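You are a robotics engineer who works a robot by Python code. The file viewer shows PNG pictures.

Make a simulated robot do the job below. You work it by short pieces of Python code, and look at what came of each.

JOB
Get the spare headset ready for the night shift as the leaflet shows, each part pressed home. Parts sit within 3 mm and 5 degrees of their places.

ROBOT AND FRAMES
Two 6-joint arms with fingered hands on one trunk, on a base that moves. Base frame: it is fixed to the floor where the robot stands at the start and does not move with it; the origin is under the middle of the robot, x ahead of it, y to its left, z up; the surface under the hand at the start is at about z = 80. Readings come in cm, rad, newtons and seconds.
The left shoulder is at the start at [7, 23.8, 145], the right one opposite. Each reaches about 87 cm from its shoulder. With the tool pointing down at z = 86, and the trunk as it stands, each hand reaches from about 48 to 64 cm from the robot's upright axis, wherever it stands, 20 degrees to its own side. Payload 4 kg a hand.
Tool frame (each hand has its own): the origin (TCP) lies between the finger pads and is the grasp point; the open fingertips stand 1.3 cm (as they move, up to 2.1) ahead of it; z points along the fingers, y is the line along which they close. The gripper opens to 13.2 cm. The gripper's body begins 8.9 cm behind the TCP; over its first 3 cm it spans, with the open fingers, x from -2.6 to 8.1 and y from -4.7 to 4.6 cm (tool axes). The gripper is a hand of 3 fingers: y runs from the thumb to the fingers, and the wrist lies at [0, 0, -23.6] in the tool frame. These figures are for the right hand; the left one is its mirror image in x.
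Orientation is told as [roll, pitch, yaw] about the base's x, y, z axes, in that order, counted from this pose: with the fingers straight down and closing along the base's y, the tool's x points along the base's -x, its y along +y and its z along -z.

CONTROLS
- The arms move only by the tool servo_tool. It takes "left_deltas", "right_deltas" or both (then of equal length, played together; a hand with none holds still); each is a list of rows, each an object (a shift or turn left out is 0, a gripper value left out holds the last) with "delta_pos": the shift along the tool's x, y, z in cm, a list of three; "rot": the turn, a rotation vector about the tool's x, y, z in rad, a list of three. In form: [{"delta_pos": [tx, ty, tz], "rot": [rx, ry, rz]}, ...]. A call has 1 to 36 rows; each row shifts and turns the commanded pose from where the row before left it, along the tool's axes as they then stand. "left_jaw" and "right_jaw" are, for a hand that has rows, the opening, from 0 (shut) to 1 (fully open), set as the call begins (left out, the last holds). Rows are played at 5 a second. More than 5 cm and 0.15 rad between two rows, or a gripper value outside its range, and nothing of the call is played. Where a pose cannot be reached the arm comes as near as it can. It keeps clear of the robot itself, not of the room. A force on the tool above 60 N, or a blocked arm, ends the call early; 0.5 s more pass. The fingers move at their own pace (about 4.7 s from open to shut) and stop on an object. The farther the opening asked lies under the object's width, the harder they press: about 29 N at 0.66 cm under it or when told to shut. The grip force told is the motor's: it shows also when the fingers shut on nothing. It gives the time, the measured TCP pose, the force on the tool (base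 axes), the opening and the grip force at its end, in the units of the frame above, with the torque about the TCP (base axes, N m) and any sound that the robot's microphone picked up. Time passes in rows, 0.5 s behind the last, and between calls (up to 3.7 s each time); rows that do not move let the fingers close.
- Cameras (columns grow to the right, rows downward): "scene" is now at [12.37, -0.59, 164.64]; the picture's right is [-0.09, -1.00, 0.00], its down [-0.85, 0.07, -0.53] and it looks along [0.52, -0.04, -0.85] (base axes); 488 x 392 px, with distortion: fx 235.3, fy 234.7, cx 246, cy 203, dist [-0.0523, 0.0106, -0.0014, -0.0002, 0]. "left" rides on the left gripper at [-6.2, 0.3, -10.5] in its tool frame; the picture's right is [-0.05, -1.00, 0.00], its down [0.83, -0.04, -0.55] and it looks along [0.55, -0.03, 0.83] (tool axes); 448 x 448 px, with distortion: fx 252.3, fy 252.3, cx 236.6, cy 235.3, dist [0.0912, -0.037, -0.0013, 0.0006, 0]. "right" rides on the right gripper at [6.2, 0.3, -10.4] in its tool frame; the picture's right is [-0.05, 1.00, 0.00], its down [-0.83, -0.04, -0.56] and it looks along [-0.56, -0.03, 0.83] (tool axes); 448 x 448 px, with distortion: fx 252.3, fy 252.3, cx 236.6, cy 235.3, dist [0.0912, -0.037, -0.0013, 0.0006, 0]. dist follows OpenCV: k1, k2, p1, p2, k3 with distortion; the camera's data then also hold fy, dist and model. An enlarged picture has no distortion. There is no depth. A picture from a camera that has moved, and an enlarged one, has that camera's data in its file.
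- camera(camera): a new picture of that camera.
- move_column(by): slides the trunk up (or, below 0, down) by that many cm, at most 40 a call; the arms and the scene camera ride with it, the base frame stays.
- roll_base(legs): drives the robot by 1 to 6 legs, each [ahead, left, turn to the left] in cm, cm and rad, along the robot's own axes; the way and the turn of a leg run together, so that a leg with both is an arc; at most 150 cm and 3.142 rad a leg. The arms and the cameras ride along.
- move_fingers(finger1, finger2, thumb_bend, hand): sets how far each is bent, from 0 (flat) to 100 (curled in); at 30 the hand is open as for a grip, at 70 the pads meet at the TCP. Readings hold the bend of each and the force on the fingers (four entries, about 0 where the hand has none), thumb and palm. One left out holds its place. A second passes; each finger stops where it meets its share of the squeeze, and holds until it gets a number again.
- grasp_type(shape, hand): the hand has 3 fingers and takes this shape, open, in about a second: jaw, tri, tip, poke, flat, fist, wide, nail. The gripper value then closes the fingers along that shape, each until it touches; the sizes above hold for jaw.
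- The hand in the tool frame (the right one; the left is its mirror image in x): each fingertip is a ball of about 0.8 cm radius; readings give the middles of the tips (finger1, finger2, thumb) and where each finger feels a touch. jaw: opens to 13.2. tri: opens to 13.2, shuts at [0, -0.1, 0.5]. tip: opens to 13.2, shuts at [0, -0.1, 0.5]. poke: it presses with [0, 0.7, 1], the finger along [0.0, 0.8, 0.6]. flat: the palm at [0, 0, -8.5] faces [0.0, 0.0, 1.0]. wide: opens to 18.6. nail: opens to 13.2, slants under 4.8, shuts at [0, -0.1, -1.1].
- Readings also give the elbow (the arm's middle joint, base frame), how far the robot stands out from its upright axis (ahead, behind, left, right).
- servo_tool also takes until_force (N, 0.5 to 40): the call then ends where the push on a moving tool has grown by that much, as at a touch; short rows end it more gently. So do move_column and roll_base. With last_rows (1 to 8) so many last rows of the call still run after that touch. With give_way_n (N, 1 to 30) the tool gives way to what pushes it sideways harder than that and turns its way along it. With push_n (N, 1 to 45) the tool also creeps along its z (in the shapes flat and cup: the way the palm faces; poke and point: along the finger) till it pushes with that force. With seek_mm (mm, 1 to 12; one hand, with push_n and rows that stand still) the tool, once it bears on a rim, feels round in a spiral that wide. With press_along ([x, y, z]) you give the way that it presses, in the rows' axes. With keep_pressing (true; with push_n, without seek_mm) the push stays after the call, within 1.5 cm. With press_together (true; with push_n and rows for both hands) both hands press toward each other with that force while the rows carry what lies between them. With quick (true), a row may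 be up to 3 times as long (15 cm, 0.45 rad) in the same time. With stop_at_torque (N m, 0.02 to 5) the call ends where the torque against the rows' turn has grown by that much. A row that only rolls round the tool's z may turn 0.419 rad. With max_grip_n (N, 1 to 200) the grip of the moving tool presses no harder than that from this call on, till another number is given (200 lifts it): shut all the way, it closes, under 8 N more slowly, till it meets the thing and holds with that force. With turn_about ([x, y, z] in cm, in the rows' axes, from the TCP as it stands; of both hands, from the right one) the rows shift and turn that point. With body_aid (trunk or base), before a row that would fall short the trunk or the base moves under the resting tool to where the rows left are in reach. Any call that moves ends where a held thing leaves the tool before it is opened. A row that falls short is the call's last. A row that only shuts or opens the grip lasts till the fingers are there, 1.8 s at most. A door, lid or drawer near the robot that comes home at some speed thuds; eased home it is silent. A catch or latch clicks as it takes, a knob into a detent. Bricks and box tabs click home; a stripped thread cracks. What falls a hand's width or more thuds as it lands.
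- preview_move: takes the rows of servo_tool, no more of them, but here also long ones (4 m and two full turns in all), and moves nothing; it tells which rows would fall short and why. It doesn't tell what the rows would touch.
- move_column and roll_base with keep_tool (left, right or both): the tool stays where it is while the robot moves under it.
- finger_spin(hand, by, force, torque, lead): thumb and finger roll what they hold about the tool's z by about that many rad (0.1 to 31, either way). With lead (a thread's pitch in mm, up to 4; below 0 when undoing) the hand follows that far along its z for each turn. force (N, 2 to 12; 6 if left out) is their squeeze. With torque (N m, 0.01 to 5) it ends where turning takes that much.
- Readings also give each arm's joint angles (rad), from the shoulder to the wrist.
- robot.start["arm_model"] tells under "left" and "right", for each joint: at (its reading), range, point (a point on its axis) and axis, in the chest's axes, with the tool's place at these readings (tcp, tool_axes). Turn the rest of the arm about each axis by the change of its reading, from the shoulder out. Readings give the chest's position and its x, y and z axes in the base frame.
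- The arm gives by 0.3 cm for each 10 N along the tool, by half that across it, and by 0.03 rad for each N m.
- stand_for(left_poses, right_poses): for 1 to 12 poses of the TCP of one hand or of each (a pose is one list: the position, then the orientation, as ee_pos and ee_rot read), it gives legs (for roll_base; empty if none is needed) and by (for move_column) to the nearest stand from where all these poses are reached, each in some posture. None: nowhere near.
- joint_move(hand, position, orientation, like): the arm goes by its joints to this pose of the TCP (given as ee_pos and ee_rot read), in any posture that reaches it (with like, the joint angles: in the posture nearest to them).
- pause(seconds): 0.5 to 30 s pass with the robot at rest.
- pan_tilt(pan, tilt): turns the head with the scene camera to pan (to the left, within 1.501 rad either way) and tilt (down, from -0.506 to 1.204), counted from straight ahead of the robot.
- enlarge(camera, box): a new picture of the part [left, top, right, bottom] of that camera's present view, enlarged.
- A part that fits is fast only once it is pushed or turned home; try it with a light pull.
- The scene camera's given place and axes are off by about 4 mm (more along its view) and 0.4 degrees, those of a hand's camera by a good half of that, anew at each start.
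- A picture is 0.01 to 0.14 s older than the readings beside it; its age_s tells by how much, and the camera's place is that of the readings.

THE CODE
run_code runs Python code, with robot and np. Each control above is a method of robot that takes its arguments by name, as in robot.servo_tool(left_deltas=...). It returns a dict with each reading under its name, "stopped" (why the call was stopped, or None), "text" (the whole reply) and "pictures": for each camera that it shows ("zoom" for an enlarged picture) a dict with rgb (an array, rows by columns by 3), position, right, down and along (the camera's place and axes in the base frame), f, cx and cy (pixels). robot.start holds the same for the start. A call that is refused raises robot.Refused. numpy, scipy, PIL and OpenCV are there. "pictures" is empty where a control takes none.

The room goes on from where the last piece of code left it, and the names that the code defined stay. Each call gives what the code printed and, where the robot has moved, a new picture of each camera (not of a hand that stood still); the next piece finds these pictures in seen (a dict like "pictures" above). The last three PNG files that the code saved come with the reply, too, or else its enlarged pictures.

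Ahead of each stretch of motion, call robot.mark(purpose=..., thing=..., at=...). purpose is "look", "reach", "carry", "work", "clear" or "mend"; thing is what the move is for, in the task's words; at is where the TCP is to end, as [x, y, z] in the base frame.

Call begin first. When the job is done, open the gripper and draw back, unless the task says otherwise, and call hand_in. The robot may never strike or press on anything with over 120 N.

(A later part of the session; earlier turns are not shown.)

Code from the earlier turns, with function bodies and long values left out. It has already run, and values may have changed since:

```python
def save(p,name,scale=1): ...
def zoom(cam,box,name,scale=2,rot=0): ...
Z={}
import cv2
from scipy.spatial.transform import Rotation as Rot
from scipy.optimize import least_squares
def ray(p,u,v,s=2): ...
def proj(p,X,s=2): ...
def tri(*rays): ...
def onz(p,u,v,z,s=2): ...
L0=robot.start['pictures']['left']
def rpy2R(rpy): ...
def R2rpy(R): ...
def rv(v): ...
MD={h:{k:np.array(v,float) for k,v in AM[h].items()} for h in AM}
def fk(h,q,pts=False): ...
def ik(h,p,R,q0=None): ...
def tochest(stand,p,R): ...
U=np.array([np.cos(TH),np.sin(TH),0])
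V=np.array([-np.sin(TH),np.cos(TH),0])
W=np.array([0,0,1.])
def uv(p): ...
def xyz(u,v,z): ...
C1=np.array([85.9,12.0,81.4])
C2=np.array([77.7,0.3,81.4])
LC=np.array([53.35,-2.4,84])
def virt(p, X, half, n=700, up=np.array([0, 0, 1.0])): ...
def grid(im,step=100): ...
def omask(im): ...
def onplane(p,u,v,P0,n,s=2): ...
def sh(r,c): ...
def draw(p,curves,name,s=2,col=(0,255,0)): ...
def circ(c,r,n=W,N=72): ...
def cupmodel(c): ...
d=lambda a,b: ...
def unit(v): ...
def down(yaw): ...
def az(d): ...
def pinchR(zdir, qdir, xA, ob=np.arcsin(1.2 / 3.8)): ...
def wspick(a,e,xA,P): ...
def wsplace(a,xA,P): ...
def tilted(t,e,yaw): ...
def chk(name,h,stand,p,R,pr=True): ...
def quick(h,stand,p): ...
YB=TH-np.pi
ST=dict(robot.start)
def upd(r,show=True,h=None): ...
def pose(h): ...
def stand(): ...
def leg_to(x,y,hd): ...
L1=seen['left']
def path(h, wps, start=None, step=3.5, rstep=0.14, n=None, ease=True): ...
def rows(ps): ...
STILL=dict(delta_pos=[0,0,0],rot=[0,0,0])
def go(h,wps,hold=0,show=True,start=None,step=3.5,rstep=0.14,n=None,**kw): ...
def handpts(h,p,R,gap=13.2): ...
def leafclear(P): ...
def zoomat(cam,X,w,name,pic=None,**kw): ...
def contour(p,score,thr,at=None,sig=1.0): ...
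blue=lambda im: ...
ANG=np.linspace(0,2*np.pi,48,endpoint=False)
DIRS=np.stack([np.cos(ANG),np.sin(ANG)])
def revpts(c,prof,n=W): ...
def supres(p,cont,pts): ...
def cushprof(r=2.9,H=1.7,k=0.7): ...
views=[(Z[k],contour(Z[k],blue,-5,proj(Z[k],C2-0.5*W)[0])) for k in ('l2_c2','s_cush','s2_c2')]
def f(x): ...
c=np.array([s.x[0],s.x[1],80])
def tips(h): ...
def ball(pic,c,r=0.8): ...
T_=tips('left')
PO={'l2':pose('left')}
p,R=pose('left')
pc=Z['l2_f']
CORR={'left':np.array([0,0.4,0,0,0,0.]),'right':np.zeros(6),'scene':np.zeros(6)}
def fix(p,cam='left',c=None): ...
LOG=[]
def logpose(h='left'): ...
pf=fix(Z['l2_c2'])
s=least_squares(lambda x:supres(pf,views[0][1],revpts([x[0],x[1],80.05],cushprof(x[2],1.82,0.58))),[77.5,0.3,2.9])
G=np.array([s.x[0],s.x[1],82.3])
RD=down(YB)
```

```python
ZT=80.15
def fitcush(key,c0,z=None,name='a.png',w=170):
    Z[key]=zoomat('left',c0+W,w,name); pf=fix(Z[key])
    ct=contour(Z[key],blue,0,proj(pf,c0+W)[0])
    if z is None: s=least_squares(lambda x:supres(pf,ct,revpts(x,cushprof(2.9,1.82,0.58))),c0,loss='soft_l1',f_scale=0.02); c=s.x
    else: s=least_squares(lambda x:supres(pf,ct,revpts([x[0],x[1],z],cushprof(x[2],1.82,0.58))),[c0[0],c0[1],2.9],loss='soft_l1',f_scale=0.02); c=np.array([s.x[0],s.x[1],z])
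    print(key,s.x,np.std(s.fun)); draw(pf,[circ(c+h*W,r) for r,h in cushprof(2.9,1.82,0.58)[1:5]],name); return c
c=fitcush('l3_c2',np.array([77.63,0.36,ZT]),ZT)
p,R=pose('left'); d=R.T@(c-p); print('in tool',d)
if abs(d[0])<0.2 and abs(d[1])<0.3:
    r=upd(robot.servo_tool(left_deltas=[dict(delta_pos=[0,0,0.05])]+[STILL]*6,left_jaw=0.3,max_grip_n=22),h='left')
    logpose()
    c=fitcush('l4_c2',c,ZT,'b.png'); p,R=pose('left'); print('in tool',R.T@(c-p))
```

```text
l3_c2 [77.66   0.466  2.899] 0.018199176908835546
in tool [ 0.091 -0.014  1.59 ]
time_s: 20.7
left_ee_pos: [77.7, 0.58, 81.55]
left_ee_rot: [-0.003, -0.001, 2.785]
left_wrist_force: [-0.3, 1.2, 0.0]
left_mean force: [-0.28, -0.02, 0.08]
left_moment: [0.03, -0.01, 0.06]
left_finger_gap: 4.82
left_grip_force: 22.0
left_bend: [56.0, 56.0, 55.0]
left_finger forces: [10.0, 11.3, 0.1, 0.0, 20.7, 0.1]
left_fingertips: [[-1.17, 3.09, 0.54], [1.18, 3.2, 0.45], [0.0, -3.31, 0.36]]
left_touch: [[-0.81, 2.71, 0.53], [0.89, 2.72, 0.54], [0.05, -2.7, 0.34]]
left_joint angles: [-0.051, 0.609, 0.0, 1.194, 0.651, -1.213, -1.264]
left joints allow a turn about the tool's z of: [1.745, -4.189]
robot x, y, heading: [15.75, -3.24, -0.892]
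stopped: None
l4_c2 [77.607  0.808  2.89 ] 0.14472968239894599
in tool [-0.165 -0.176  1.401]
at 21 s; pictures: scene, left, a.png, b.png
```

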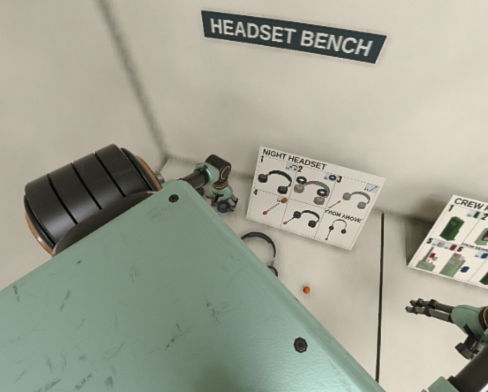

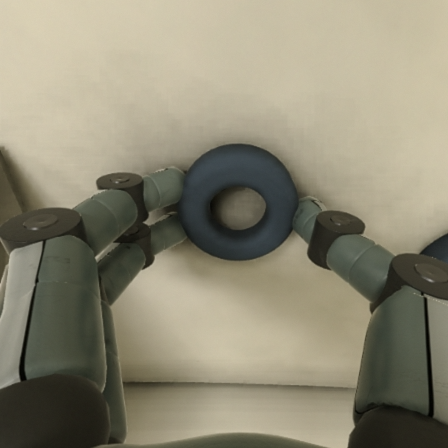

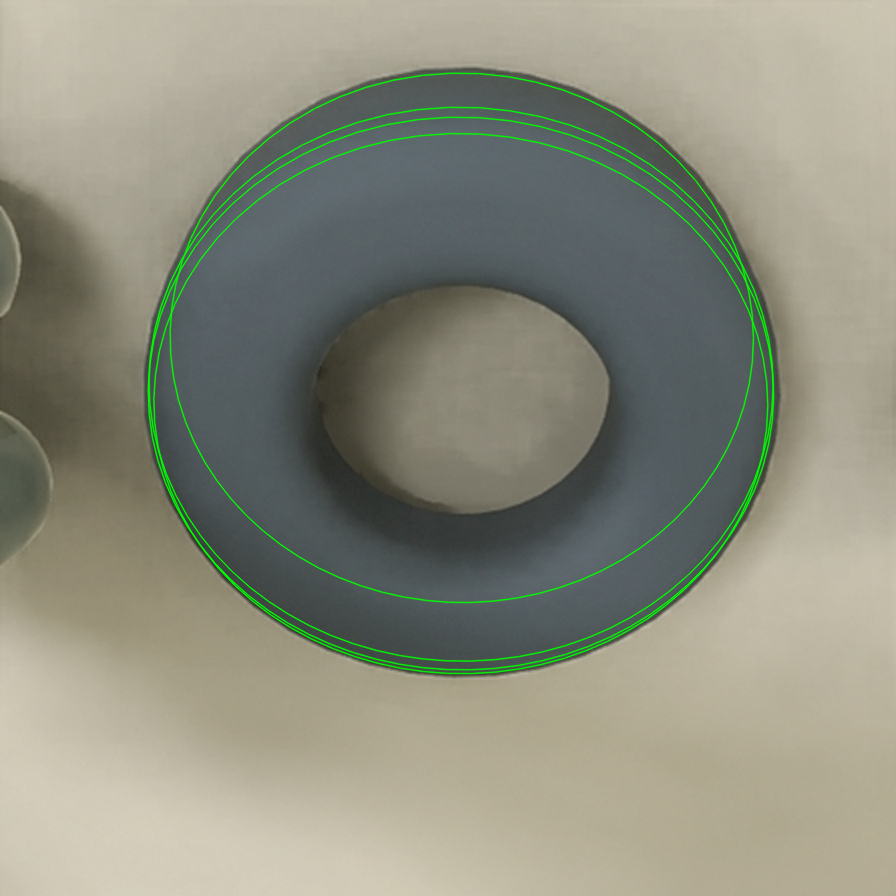

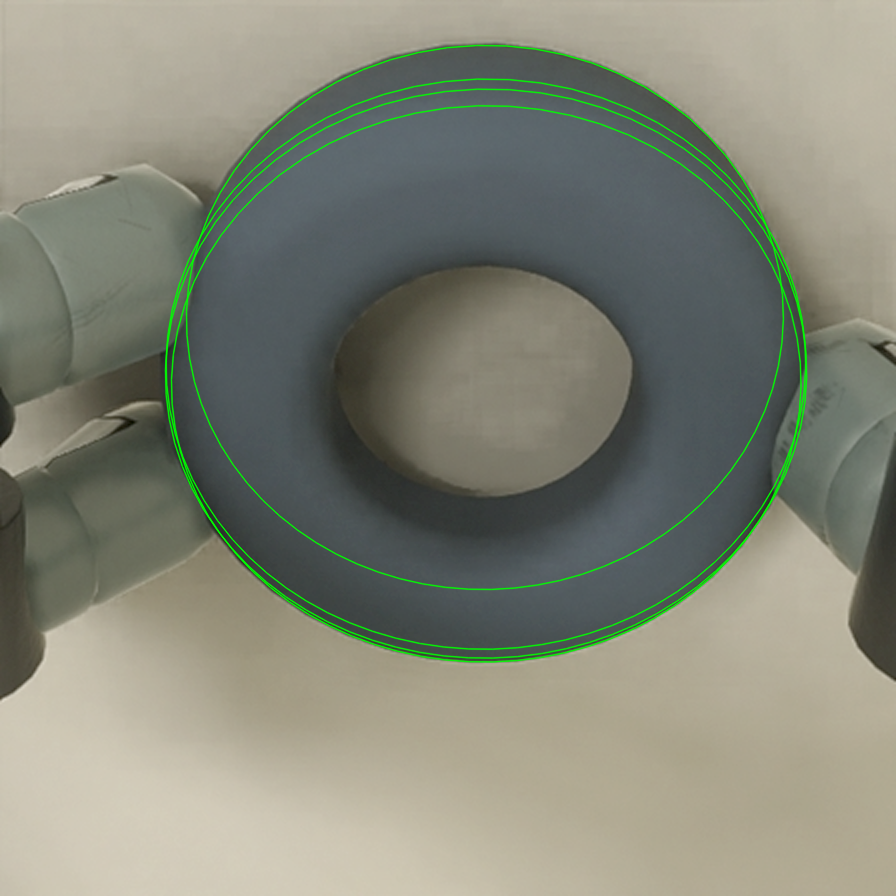

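```python
for l in LOG: print(l[1],Rot.from_matrix(l[2]@LOG[0][2].T).as_rotvec())
RC=np.array([48.3,-15.85,84.05])
robot.mark(purpose="carry",thing="ear cushion",at=[48.3,-15.85,84.05])
p,R=pose('left')
wps=[(p+2.5*W,RD),(xyz(67,24,88.5),RD),(RC+2.5*U+2.5*V+6*W,RD)]
ps=path('left',wps); print(np.array([leafclear(handpts('left',*q,gap=5)) for q in ps]))
t=robot.preview_move(left_deltas=rows(ps))['text']; print(t); assert t.startswith('every')
r=go('left',wps); logpose()
Z['l5_rc']=zoomat('left',RC-W,130,'a.png'); PO['l5']=pose('left')
p,R=pose('left')
Z['l5_c']=zoomat('left',p,170,'b.png')
Z['l5_lc']=zoomat('left',LC-2*W,120,'c.png')
```

```text
[ -6.32    0.304 -10.54 ] [ 0. -0.  0.]
[ -6.323   0.154 -10.504] [ 0.001 -0.001  0.005]
[ -6.362   0.222 -10.464] [ 0.001 -0.001  0.003]
[ 4.611  4.622  4.256  3.753  4.29   6.238  8.327 10.279 12.099 13.793 15.061 15.741]
every row is in reach
left fingertips at the last pose, as now bent (base frame): [[49.1, -16.8, 89.4], [51.3, -17.7, 89.4], [52.5, -11.2, 89.5]]
time_s: 24.1
left_ee_pos: [51.28, -14.46, 89.81]
left_ee_rot: [-0.003, -0.001, 2.785]
left_wrist_force: [0.7, 0.1, 0.0]
left_moment: [0.01, 0.03, -0.02]
left_finger_gap: 4.82
left_grip_force: 22.3
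left_bend: [56.0, 56.0, 55.0]
left_finger forces: [10.1, 11.3, 0.1, 0.1, 20.7, 0.1]
left_fingertips: [[-1.17, 3.09, 0.54], [1.18, 3.2, 0.45], [0.0, -3.31, 0.36]]
left_touch: [[-0.96, 2.63, 0.37], [0.87, 2.71, 0.55], [-0.02, -2.66, 0.31]]
left_joint angles: [-0.325, -0.148, 0.0, 1.979, -0.145, -1.651, -1.098]
left joints allow a turn about the tool's z of: [1.92, -4.014]
robot x, y, heading: [15.75, -3.24, -0.892]
stopped: None
aim [53.296  4.48  90.05 ] err uvz [-0.191 -0.158 -0.24 ] rot err [ 0.003 -0.    -0.001]
at 24 s; pictures: scene, left, a.png, b.png, c.png
```

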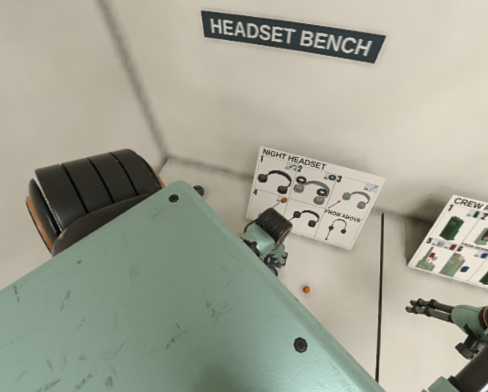

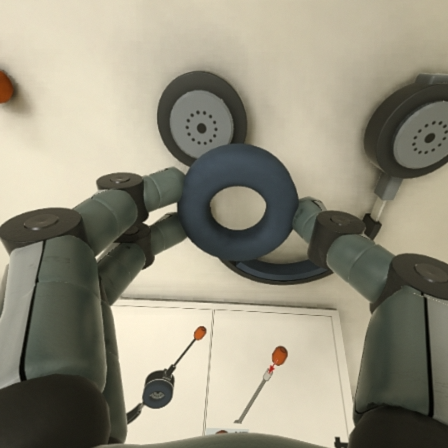

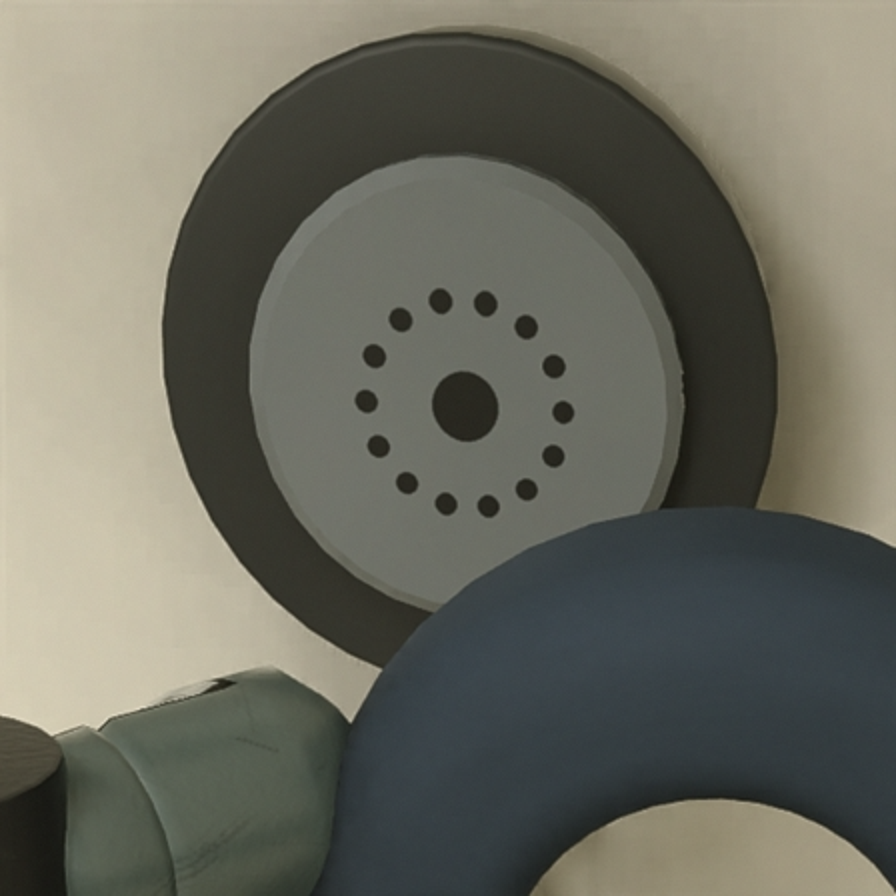

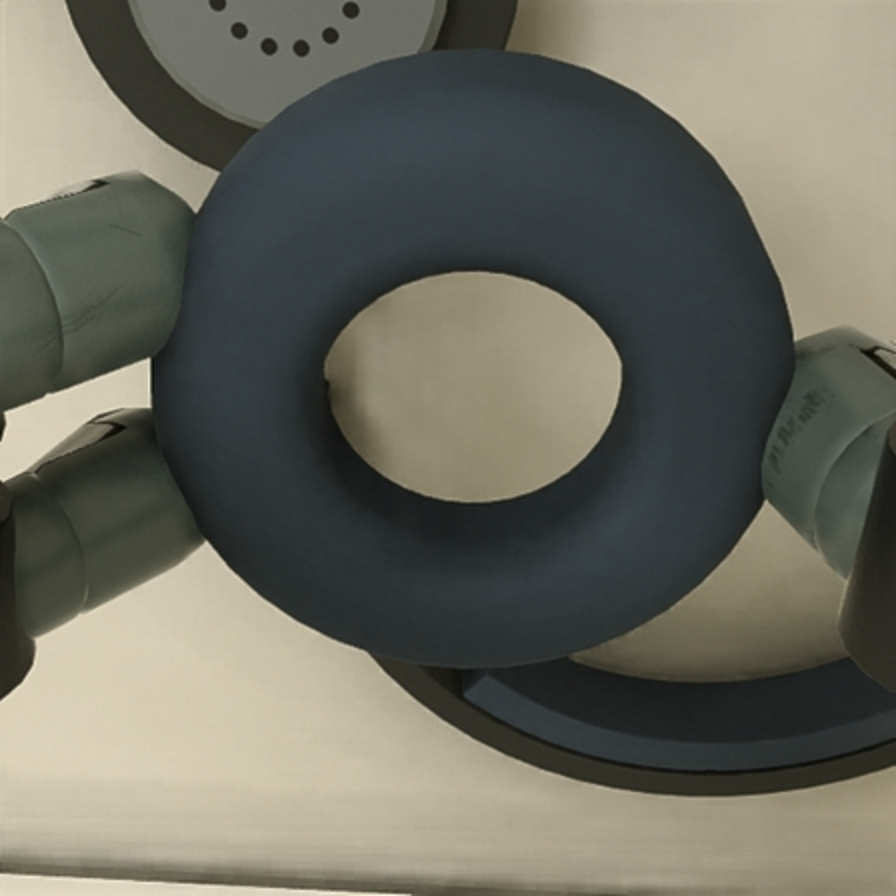

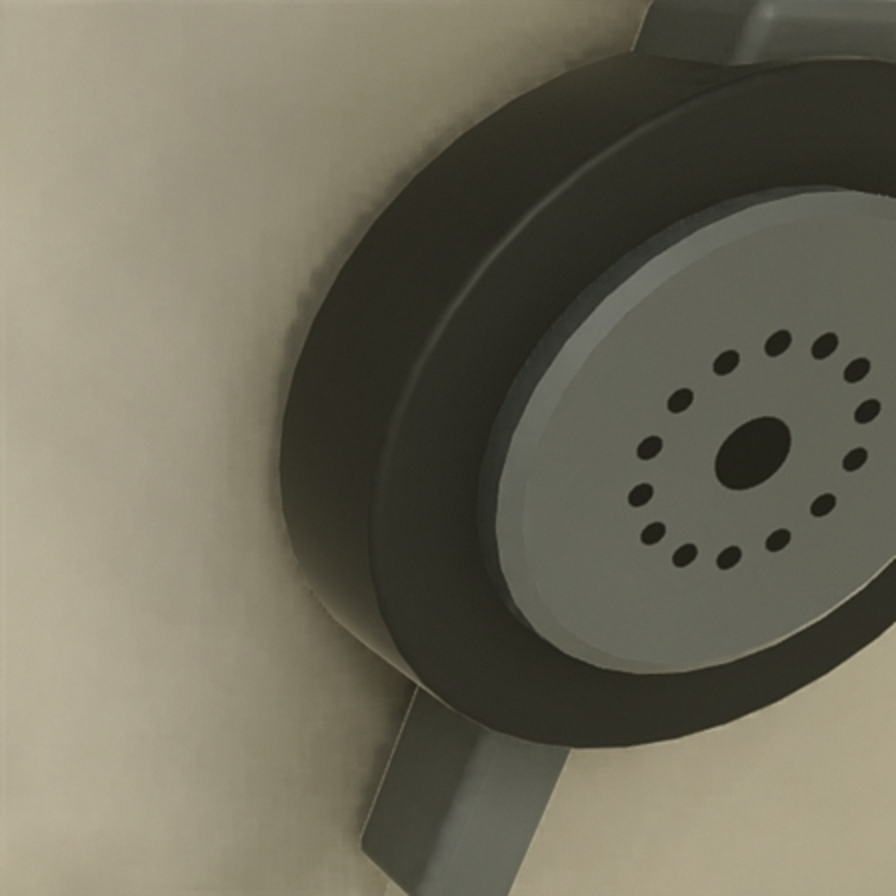

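```python
for pc,stt in ((L0,robot.start),):
    p=np.array(stt['left_ee_pos']);R=rpy2R(stt['left_ee_rot']); LOG.append(('left',R.T@(pc['position']-p),R.T@np.stack([pc['right'],pc['down'],pc['along']],1)))
p=np.array([70.99,-34.09,106.13]);R=rpy2R([0.003,0.001,-0.891]);pc=L1; LOG.append(('left',R.T@(pc['position']-p),R.T@np.stack([pc['right'],pc['down'],pc['along']],1)))
for l in LOG: print(l[1],Rot.from_matrix(l[2]@LOG[0][2].T).as_rotvec())
def campose(pc,h='left'):
    t=np.mean([l[1] for l in LOG if l[0]==h],0); M=Rot.from_matrix([l[2] for l in LOG if l[0]==h]).mean().as_matrix()
    R=Rot.from_matrix(np.stack([pc['right'],pc['down'],pc['along']],1)).as_matrix()@M.T
    return pc['position']-R@t,R
OBS=[('LC','l_cup',652,571),('LC','l1_hs',227,682),('LC','l5_lc',753,453),('RC','l1_hs',717,507),('RC','l5_rc',465,406)]
cts={k:contour(Z[k],blue,-5,proj(fix(Z[k]),C2-0.5*W)[0]) for k in ('l2_c2','l3_c2')}
def f(x):
    c=x[:6]; P={'LC':np.array([x[6],x[7],x[10]]),'RC':np.array([x[8],x[9],x[10]])}; out=[]
    for n,k,u,v in OBS:
        o,d=ray(fix(Z[k],c=c),u,v); out+=list(np.cross(P[n]-o,d)/(0.04+0.001*np.linalg.norm(P[n]-o)))
    for k in cts: out+=list(supres(fix(Z[k],c=c),cts[k],revpts([x[11],x[12],ZT],cushprof(x[13],1.82,0.58)))/0.2)
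    out+=list(c[:3]/0.25)+list(c[3:]/0.004)
    # fingertips appear 0.42 cm too high, about 0 sideways
    out+=[(c[1]-12.5*c[3]-0.42)/0.06,(c[0]+12.5*c[4]-0.0)/0.06]
    return np.array(out)
s=least_squares(f,[0,0.4,0,0,0,0,53.3,-2.4,48.3,-15.8,83.1,77.6,0.4,2.9]); print(s.x,s.x[3:6]*1000); print(s.fun[:15])
CORR['left']=s.x[:6]; ZD=s.x[10]
cupR=onz(fix(Z['l5_rc']),465,406,ZD); cupL=onz(fix(Z['l5_lc']),753,453,ZD); print(cupR,cupL,np.linalg.norm(cupR-cupL))
def heldcush(key,name='a.png'):
    pf=fix(Z[key]); p,R=campose(Z[key]); ct=contour(Z[key],lambda im:im[...,2]-im[...,1],-1,proj(pf,p)[0])
    def g(x): return np.r_[supres(pf,ct,revpts(p+R@x[:3],cushprof(2.91,1.82,0.58),R@np.array([x[3],x[4],-1]))),0.3*(x[2]-1.45),0.3*x[3],0.3*x[4]]
    s=least_squares(g,[0,0,1.45,0,0],loss='soft_l1',f_scale=0.02); print('held',s.x,np.std(s.fun)); x=s.x; n=R@unit([x[3],x[4],-1])
    draw(pf,[circ(p+R@x[:3]+h*n,r,n) for r,h in cushprof(2.91,1.82,0.58)[1:5]],name); return x
hx=heldcush('l5_c'); print(campose(Z['l5_c'])[0],pose('left')[0])
```

```text
[ -6.32    0.304 -10.54 ] [ 0. -0.  0.]
[ -6.323   0.154 -10.504] [ 0.001 -0.001  0.005]
[ -6.362   0.222 -10.464] [ 0.001 -0.001  0.003]
[ -6.151   0.185 -10.584] [ 0.    -0.001  0.003]
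[ -6.219   0.426 -10.542] [-0.001 -0.003  0.003]
[ -6.291   0.287 -10.575] [ 0.002 -0.001 -0.   ]
[ -0.064   0.346  -0.07   -0.004   0.001  -0.004  53.302  -2.277  48.302 -15.789  83.441  77.603   0.364   2.918] [-3.518  0.952 -3.932]
[-0.374  0.677 -0.396 -0.211 -0.287 -0.174  0.262 -0.376 -0.111 -0.643 -0.252  0.342  0.414  0.02   0.06 ]
[ 48.3   -15.764  83.441] [53.331 -2.257 83.441] 14.413970492847502
held [-0.019 -0.058  1.528 -0.037  0.014] 0.02234395447813505
[ 51.426 -14.444  89.862] [ 51.28 -14.46  89.81]
at 24 s; pictures: a.png
```

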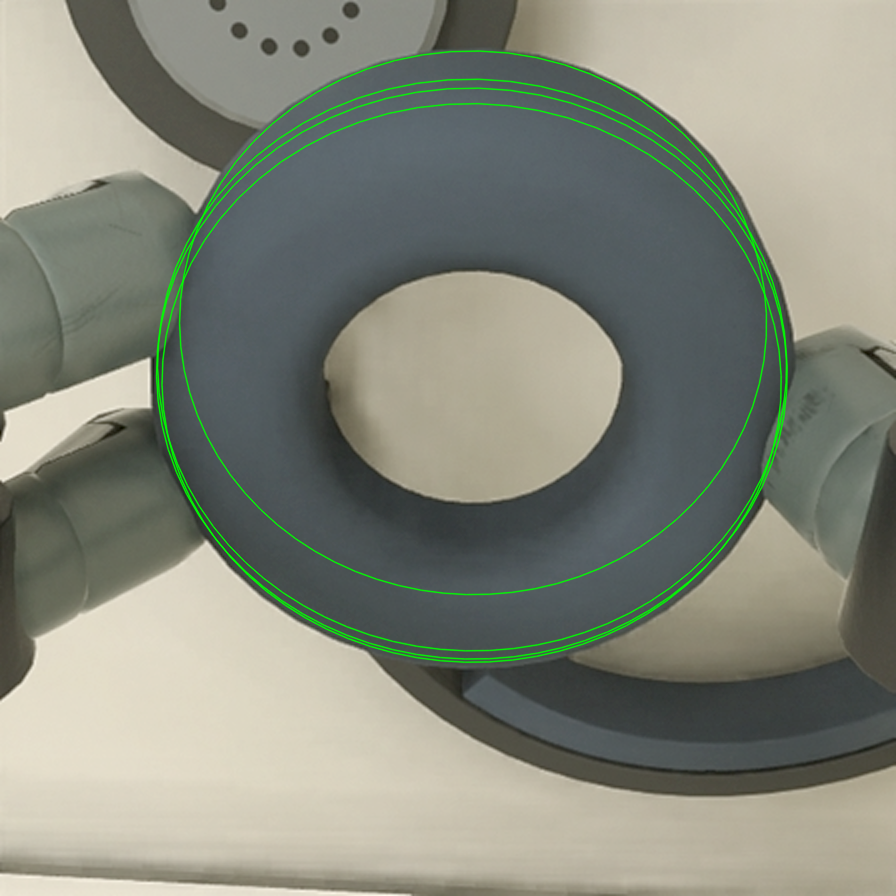

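```python
def cpose(h='left'):
    return campose(robot.camera(camera=h)['pictures'][h],h)
def goc(h,wps,**kw):
    r=go(h,wps,start=cpose(h),**kw); pc=logpose(h); p,R=campose(pc,h)
    print('by camera: at',uv(p),'err',uv(p-wps[-1][0]),'rot err',Rot.from_matrix(R@wps[-1][1].T).as_rotvec()); return r
hc=np.array([-0.07,-0.05,1.48])
tgt=cupR+0.45*W-RD@hc
r=goc('left',[(tgt+2*W+0.4*(U+V),RD),(tgt,RD)],step=1.8,show=False)
Z['l6']=zoomat('left',tgt,170,'a.png'); pf=fix(Z['l6']); p,R=campose(Z['l6'])
draw(pf,[circ(cupR,0.3),circ(cupR,0.9),circ(cupR-0.5*W,2.9),circ(p+R@hc+0.2*W,2.9)],'a.png');
```

```text
aim [50.836  2.011 85.371] err uvz [1.848 1.835 4.149] rot err [ 0.005 -0.001 -0.001]
by camera: at [52.71   3.913 89.609] err [1.874 1.902 4.238] rot err [ 0.004 -0.001 -0.001]
at 25 s; pictures: scene, left, a.png
```

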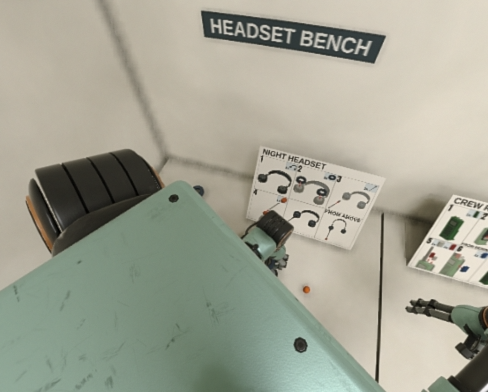

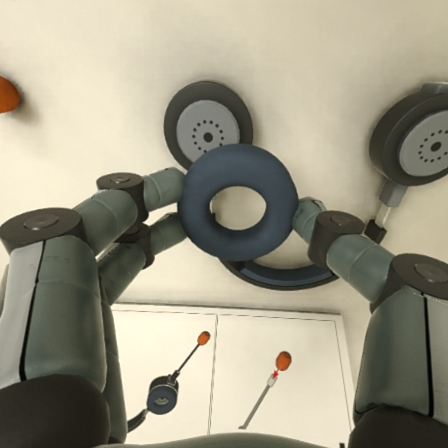

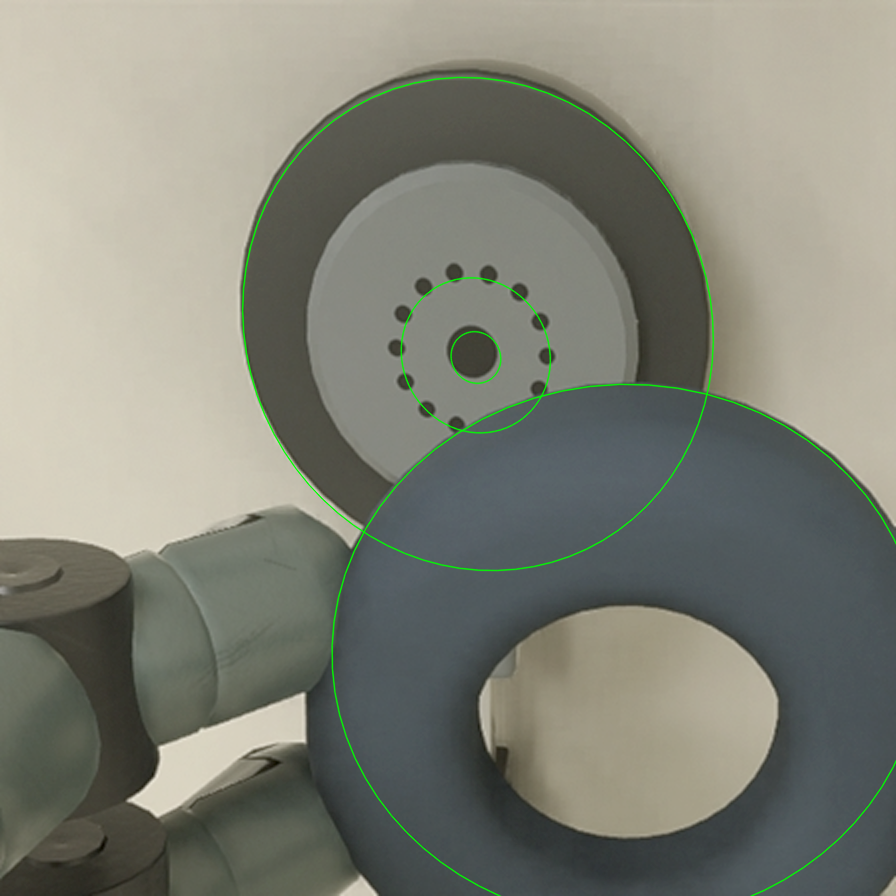

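```python
print(r['text']); print(r['stopped'])
```

```text
time_s: 24.8
left_ee_pos: [50.72, -14.76, 89.52]
left_ee_rot: [-0.005, -0.001, 2.785]
left_wrist_force: [0.3, -0.5, -0.4]
left_moment: [0.01, 0.01, 0.01]
left_finger_gap: 4.82
left_grip_force: 22.4
left_shape: jaw
left_bend: [56.0, 56.0, 55.0]
left_finger forces: [10.2, 11.1, 0.0, 0.1, 20.7, 0.1]
left_fingertips: [[-1.17, 3.09, 0.54], [1.18, 3.2, 0.45], [0.0, -3.31, 0.36]]
left_touch: [[-0.89, 2.73, 0.53], [0.91, 2.7, 0.54], [-0.05, -2.7, 0.38]]
left_joint angles: [-0.33, -0.171, 0.0, 1.972, -0.166, -1.637, -1.107]
left_elbow: [29.52, 9.04, 114.18]
left hand out of reach, approached as far as the arm can: row 1 (row 1: the arm would meet the robot's body; short by 0.4 cm and 0.0 rad)
right_ee_pos: [27.3, -54.57, 100.92]
right_ee_rot: [0.001, 0.001, -0.891]
right_wrist_force: [-0.7, -0.4, 0.9]
right_moment: [0.0, -0.01, 0.06]
right_finger_gap: 13.17
right_grip_force: 0.0
right_shape: jaw
right_bend: [30.0, 30.0, 30.0]
right_finger forces: [0.0, 0.0, 0.0, 0.0, 0.1, 0.0]
right_fingertips: [[1.15, 7.33, 0.52], [-1.22, 7.37, 0.48], [0.02, -7.48, 0.41]]
right_joint angles: [0.236, -0.014, 0.0, 1.756, -0.014, -1.991, -1.574]
right_elbow: [8.58, -31.24, 114.38]
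left joints allow a turn about the tool's z of: [1.745, -4.014]
trunk travel left (down, up): [-89.6, 4.4]
robot x, y, heading: [15.74, -3.24, -0.892]
stands out: [51.4, 25.5, 30.0, 32.0]
chest position: [15.66, -3.25, 144.96]
chest axes: [[0.6293, -0.7772, -0.0015], [0.7772, 0.6293, 0.0005], [0.0006, -0.0015, 1.0]]
head pan, tilt: [0.848, 1.0]
None
at 25 s; pictures: none, as the robot has not moved
```

```python
def prev(h,p,R,start=None):
    t=robot.preview_move(**{h+'_deltas':rows([start or pose(h),(p,R)])})['text']; return t.split('\n')[0]
print(prev('left',tgt,RD)); print(prev('left',tgt-1.2*W,RD))
def world(h,q):
    p,R=fk(h,q); C=np.array(ST['chest axes']).T; C=Rot.from_matrix(C).as_matrix(); return C@p+np.array(ST['chest position']),C@R
for q0 in (-0.6,-0.35,-0.1,0.1,0.3,0.5):
    out=[]
    for q1 in (-0.1,-0.15,-0.2,-0.25,-0.3,-0.35,-0.39):
        q=np.array([q0,q1,0,1.35-q0*0.8,q1,-1.4,-1.2]); t=prev('left',*world('left',q))
        out.append((q1,'ok' if t.startswith('every') else ('body' if 'body;' in t else t[25:90])))
    print(q0,out)
S=stand()
for d in (-0.06,-0.1,-0.14): chk('RC','left',(S[0],S[1],S[2]+d,145),tgt,RD); chk('RCup','left',(S[0],S[1],S[2]+d,145),tgt+3*W,RD); chk('C1','left',(S[0],S[1],S[2]+d,145),C1+8*W,RD)
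```

```text
left hand would fall short: row 1 (row 1: the arm would meet the robot's body; short by 4.8 cm and 0.0 rad; no clear posture reaches the last pose from here; it does with the base -10.0 cm ahead and 0.0 to the left; it does with the tool turned by [-0.244, 0.087, 0.0] rad about the base axes; with body_aid the robot looks for a place from which the rows are in reach)
left hand would fall short: row 1 (row 1: the arm would meet the robot's body; short by 5.9 cm and 0.0 rad; no clear posture reaches the last pose from here; it does with the base -10.0 cm ahead and 0.0 to the left; it does with the tool turned by [-0.244, 0.087, 0.0] rad about the base axes; with body_aid the robot looks for a place from which the rows are in reach)
-0.6 [(-0.1, 'ok'), (-0.15, 'ok'), (-0.2, 'body'), (-0.25, 'body'), (-0.3, 'body'), (-0.35, 'body'), (-0.39, 'body')]
-0.35 [(-0.1, 'ok'), (-0.15, 'ok'), (-0.2, 'body'), (-0.25, 'body'), (-0.3, 'body'), (-0.35, 'body'), (-0.39, 'body')]
-0.1 [(-0.1, 'ok'), (-0.15, 'ok'), (-0.2, 'body'), (-0.25, 'body'), (-0.3, 'body'), (-0.35, 'body'), (-0.39, 'body')]
0.1 [(-0.1, 'ok'), (-0.15, 'ok'), (-0.2, 'body'), (-0.25, 'body'), (-0.3, 'body'), (-0.35, 'body'), (-0.39, 'body')]
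0.3 [(-0.1, 'ok'), (-0.15, 'ok'), (-0.2, 'body'), (-0.25, 'body'), (-0.3, 'body'), (-0.35, 'body'), (-0.39, 'body')]
0.5 [(-0.1, 'ok'), (-0.15, 'ok'), (-0.2, 'body'), (-0.25, 'body'), (-0.3, 'body'), (-0.35, 'body'), (-0.39, 'body')]
RC        left   [-0.389 -0.184  0.     1.873 -0.171 -1.482 -1.03 ] err 0.00 margin 0.22 1
RCup      left   [-0.403 -0.211  0.     1.976 -0.194 -1.569 -1.057] err 0.00 margin 0.19 1
C1        left   [-0.327  1.059  0.     1.13   1.24  -1.063 -1.415] err 0.00 margin 0.82 0
RC        left   [-0.413 -0.142  0.     1.895 -0.131 -1.482 -0.98 ] err 0.00 margin 0.26 1
RCup      left   [-0.426 -0.163  0.     1.998 -0.149 -1.57  -1.002] err 0.00 margin 0.24 1
C1        left   [-0.443  1.116  0.     1.138  1.351 -0.984 -1.405] err 0.00 margin 0.71 0
RC        left   [-0.438 -0.1    0.     1.915 -0.091 -1.479 -0.929] err 0.00 margin 0.30 1
RCup      left   [-0.451 -0.115  0.     2.019 -0.103 -1.568 -0.944] err 0.00 margin 0.29 1
C1        left   [-0.567  1.171  0.     1.143  1.472 -0.899 -1.406] err 0.00 margin 0.59 0
at 25 s; pictures: scene
```

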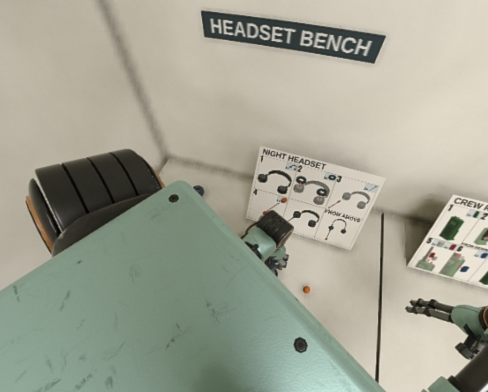

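```python
for h in MD: MD[h]['range'][1,0]=-0.17
r=upd(robot.roll_base(legs=[[0,0,-0.125]],keep_tool='left'),h='left')
t=prev('left',tgt-1.2*W,RD); print(t); assert t.startswith('every')
Z['l7_rc']=zoomat('left',cupR,130,'b.png')
def dot(p,X,rad=0.5):
    pf=fix(p); c=proj(pf,X,1)[0]; g=np.asarray(p['rgb']).astype(float).mean(2)
    for it in range(3):
        m=np.zeros(g.shape,'uint8'); cv2.fillPoly(m,[np.round(proj(pf,circ(X,rad),1)).astype('int32')],1)
        v=g[m>0]; thr=(np.percentile(v,10)+np.percentile(v,85))/2; ys,xs=np.nonzero((m>0)&(g<thr))
        X=onz(pf,xs.mean(),ys.mean(),X[2],1)
    return X,(xs.mean()*2+.5,ys.mean()*2+.5)
c2,px=dot(Z['l7_rc'],cupR); print(c2,cupR,px); OBS.append(('RC','l7_rc',*px))
assert np.linalg.norm(c2-cupR)<0.3
cupR=(2*c2+cupR)/3; tgt=cupR+0.45*W-RD@hc
r=goc('left',[(tgt+2*W+0.4*(U+V),RD),(tgt,RD)],step=1.8)
Z['l6']=zoomat('left',tgt,170,'a.png'); pf=fix(Z['l6']); p,R=campose(Z['l6'])
draw(pf,[circ(cupR,0.3),circ(cupR,0.9),circ(cupR-0.5*W,2.9),circ(p+R@hc+0.2*W,2.9)],'a.png');
```

```text
time_s: 26.3
left_ee_pos: [50.82, -14.65, 89.68]
left_ee_rot: [-0.002, 0.002, 2.781]
left_wrist_force: [-0.1, -0.1, -0.6]
left_moment: [-0.01, -0.01, 0.04]
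left_finger_gap: 4.82
left_grip_force: 22.6
left_bend: [56.0, 56.0, 55.0]
left_finger forces: [10.1, 11.2, 0.0, 0.0, 20.7, 0.0]
left_fingertips: [[-1.17, 3.09, 0.54], [1.18, 3.2, 0.45], [0.0, -3.31, 0.36]]
left_touch: [[-0.88, 2.69, 0.52], [0.89, 2.71, 0.55], [-0.02, -2.72, 0.45]]
left_joint angles: [-0.417, -0.002, 0.0, 2.047, -0.002, -1.627, -0.918]
robot x, y, heading: [15.34, -2.97, -1.014]
stopped: None
every row is in reach
[ 48.228 -15.848  83.441] [ 48.3   -15.764  83.441] (np.float64(447.0446224256293), np.float64(397.9919908466819))
time_s: 27.3
left_ee_pos: [48.27, -15.81, 85.25]
left_ee_rot: [-0.002, 0.001, 2.783]
left_wrist_force: [-0.3, -0.7, -0.6]
left_moment: [0.0, -0.04, 0.0]
left_finger_gap: 4.82
left_grip_force: 21.8
left_bend: [56.0, 56.0, 55.0]
left_finger forces: [10.2, 11.2, 0.0, 0.1, 20.8, 0.0]
left_fingertips: [[-1.17, 3.09, 0.54], [1.18, 3.2, 0.45], [0.0, -3.31, 0.36]]
left_touch: [[-0.93, 2.74, 0.51], [0.96, 2.73, 0.51], [0.09, -2.72, 0.39]]
left_joint angles: [-0.414, -0.112, 0.0, 1.899, -0.103, -1.482, -0.953]
left joints allow a turn about the tool's z of: [1.92, -3.84]
robot x, y, heading: [15.35, -2.97, -1.014]
stopped: None
aim [50.81   1.941 85.371] err uvz [-0.057  0.066 -0.121] rot err [ 0.002 -0.002 -0.003]
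by camera: at [50.803  2.083 85.259] err [-0.007  0.141 -0.113] rot err [ 0.002  0.001 -0.002]
at 27 s; pictures: scene, right, left, b.png, a.png
```

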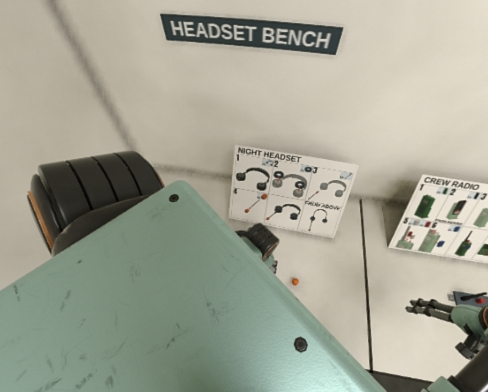

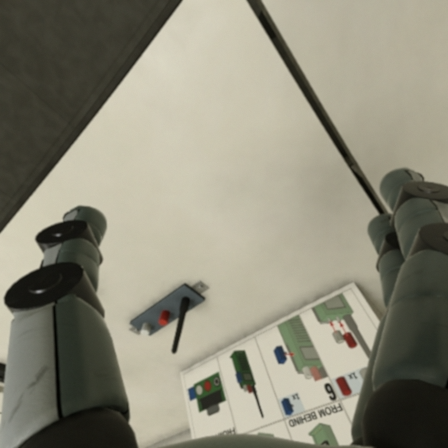

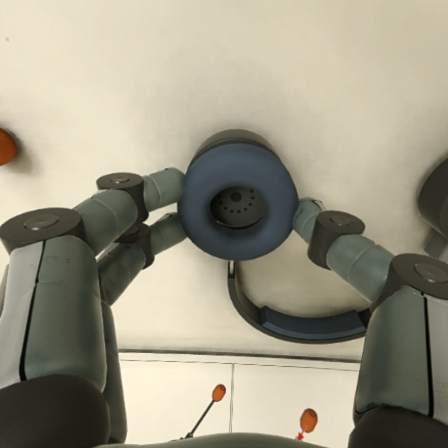

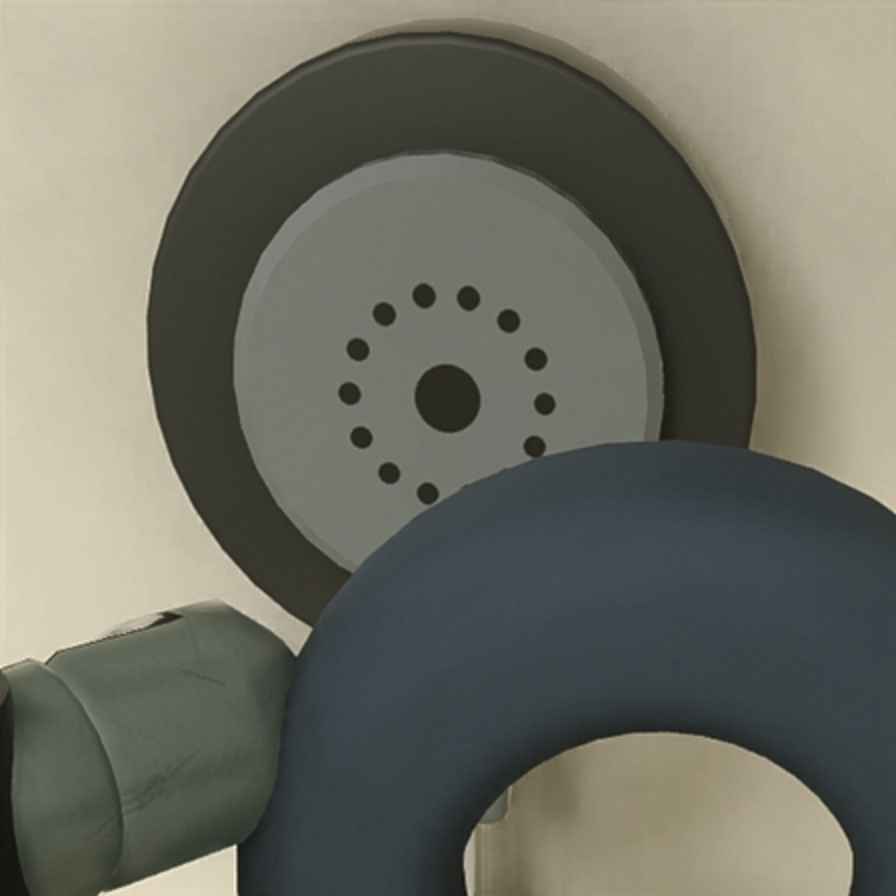

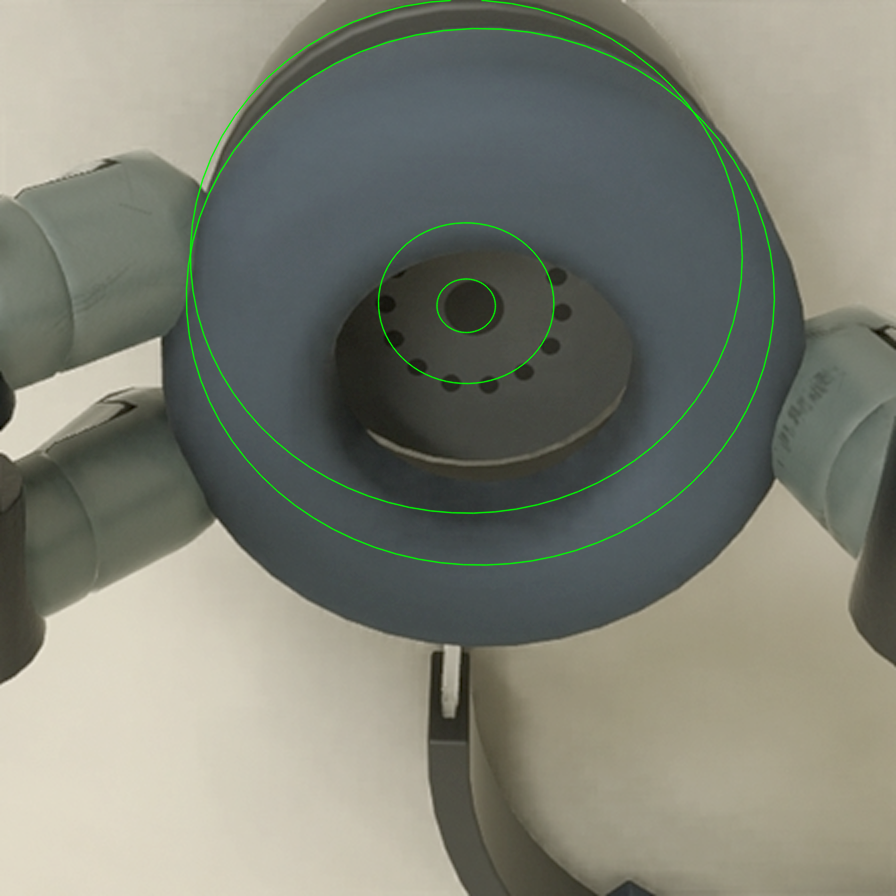

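```python
OBS.append(('RC','l6',473,307))
c3=onz(pf,473,307,ZD); d=R.T@(c3-p)-hc; print(c3,d)
robot.mark(purpose="work",thing="ear cushion",at=[48.25,-15.85,84.3])
rs=[dict(delta_pos=[float(d[0]),float(d[1])+0.02,0.15])]+[dict(delta_pos=[0,0,0.15])]*14
r=upd(robot.servo_tool(left_deltas=rs,until_force=18),h='left')
print(uv(cpose()[0]))
Z['l8']=zoomat('left',tgt,170,'a.png'); pf=fix(Z['l8']); p,R=campose(Z['l8'])
draw(pf,[circ(cupR,0.3),circ(cupR,0.9),circ(cupR-0.5*W,2.9),circ(p+R@hc+0.2*W,2.9)],'a.png');
```

```text
[ 48.29  -15.753  83.441] [0.022 0.069 0.338]
time_s: 30.9
left_ee_pos: [48.43, -16.0, 83.86]
left_ee_rot: [0.007, 0.007, 2.782]
left_wrist_force: [-0.3, 1.5, 3.6]
left_moment: [-0.07, 0.02, -0.01]
left_finger_gap: 4.98
left_grip_force: 21.8
left_bend: [56.0, 56.0, 54.0]
left_finger forces: [10.3, 11.6, 0.0, 0.0, 21.7, 0.0]
left_fingertips: [[-1.17, 3.09, 0.54], [1.19, 3.11, 0.52], [0.02, -3.39, 0.26]]
left_touch: [[-0.89, 2.56, 0.53], [0.88, 2.71, 0.54], [-0.01, -2.82, 0.24]]
left_joint angles: [-0.403, -0.105, 0.0, 1.85, -0.094, -1.436, -0.946]
left joints allow a turn about the tool's z of: [1.92, -3.84]
robot x, y, heading: [15.35, -2.98, -1.014]
heard: snap
stopped in row 15 (left hand): the force on the tool changed by as much as was asked; the commanded pose now lies on the row's line, as far along as the tool got
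stopped: stopped in row 15 (left hand): the force on the tool changed by as much as was asked; the commanded pose now lies on the row's line, as far along as the tool got
[50.959  1.855 84.014]
at 31 s; pictures: scene, left, a.png
```

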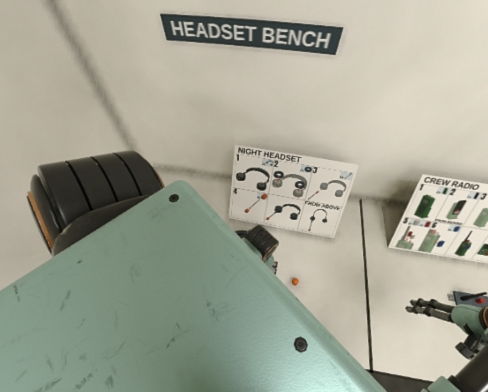

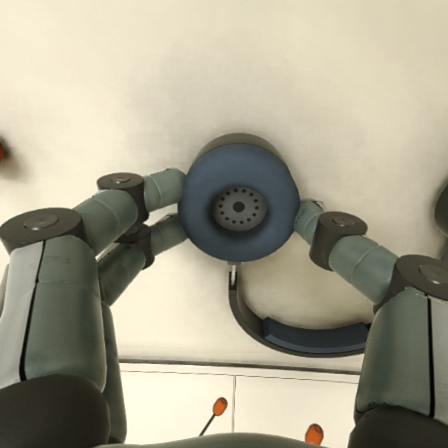

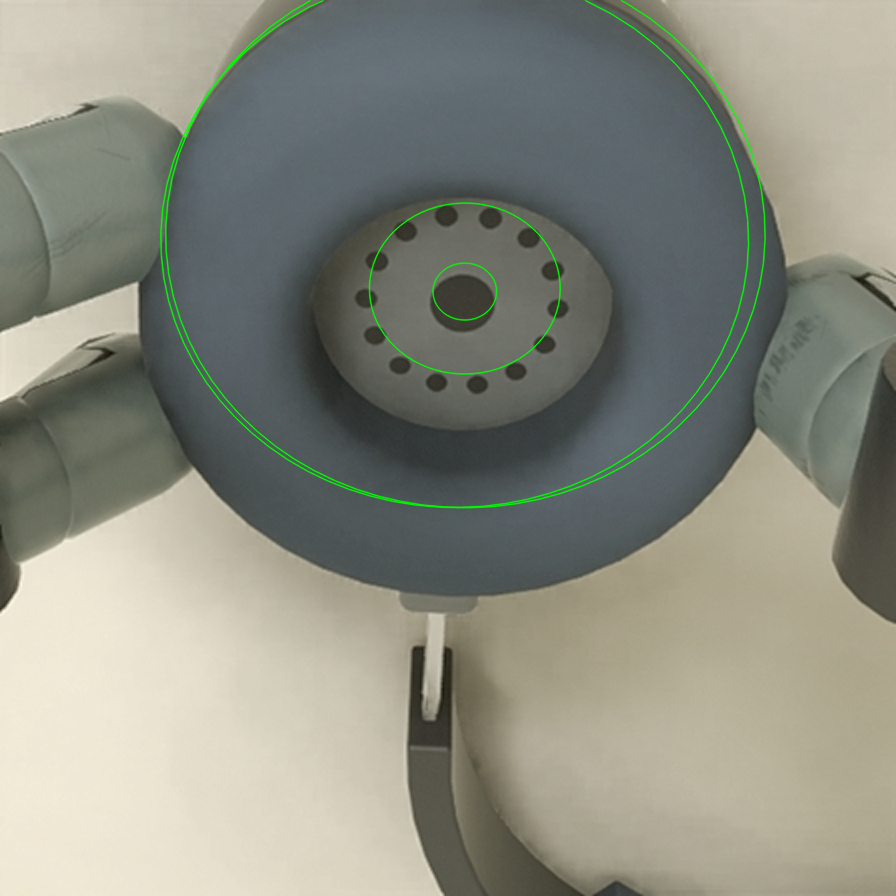

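```python
def dotcam(key):
    p,R=cpose(); Z[key]=zoomat('left',p,170,'a.png'); X,px=dot(Z[key],p+R@np.array([-0.03,-0.05,0.8])); return R.T@(X-p),p
a,p0=dotcam('l8b')
r=upd(robot.servo_tool(left_deltas=[dict(delta_pos=[0,0,-0.22])]*3+[STILL]*2),h='left')
b,p1=dotcam('l9'); print(a,b,p1-p0)
```

```text
time_s: 31.9
left_ee_pos: [48.26, -15.95, 84.41]
left_ee_rot: [0.007, 0.005, 2.782]
left_wrist_force: [-0.2, 0.9, -2.2]
left_mean force: [0.01, 0.03, -0.91]
left_moment: [-0.06, 0.04, -0.03]
left_finger_gap: 4.98
left_grip_force: 21.7
left_bend: [56.0, 56.0, 54.0]
left_finger forces: [10.4, 11.6, 0.1, 0.1, 21.0, 0.1]
left_fingertips: [[-1.17, 3.09, 0.54], [1.19, 3.11, 0.52], [0.02, -3.39, 0.26]]
left_touch: [[-0.93, 2.61, 0.54], [0.93, 2.72, 0.54], [0.01, -2.84, 0.29]]
left_joint angles: [-0.407, -0.106, 0.0, 1.869, -0.096, -1.452, -0.948]
left joints allow a turn about the tool's z of: [1.92, -3.84]
robot x, y, heading: [15.35, -2.97, -1.014]
stopped: None
[ 0.018 -0.135  0.8  ] [-0.009 -0.123  0.799] [-0.024 -0.161  0.453]
at 32 s; pictures: scene, left, a.png
```

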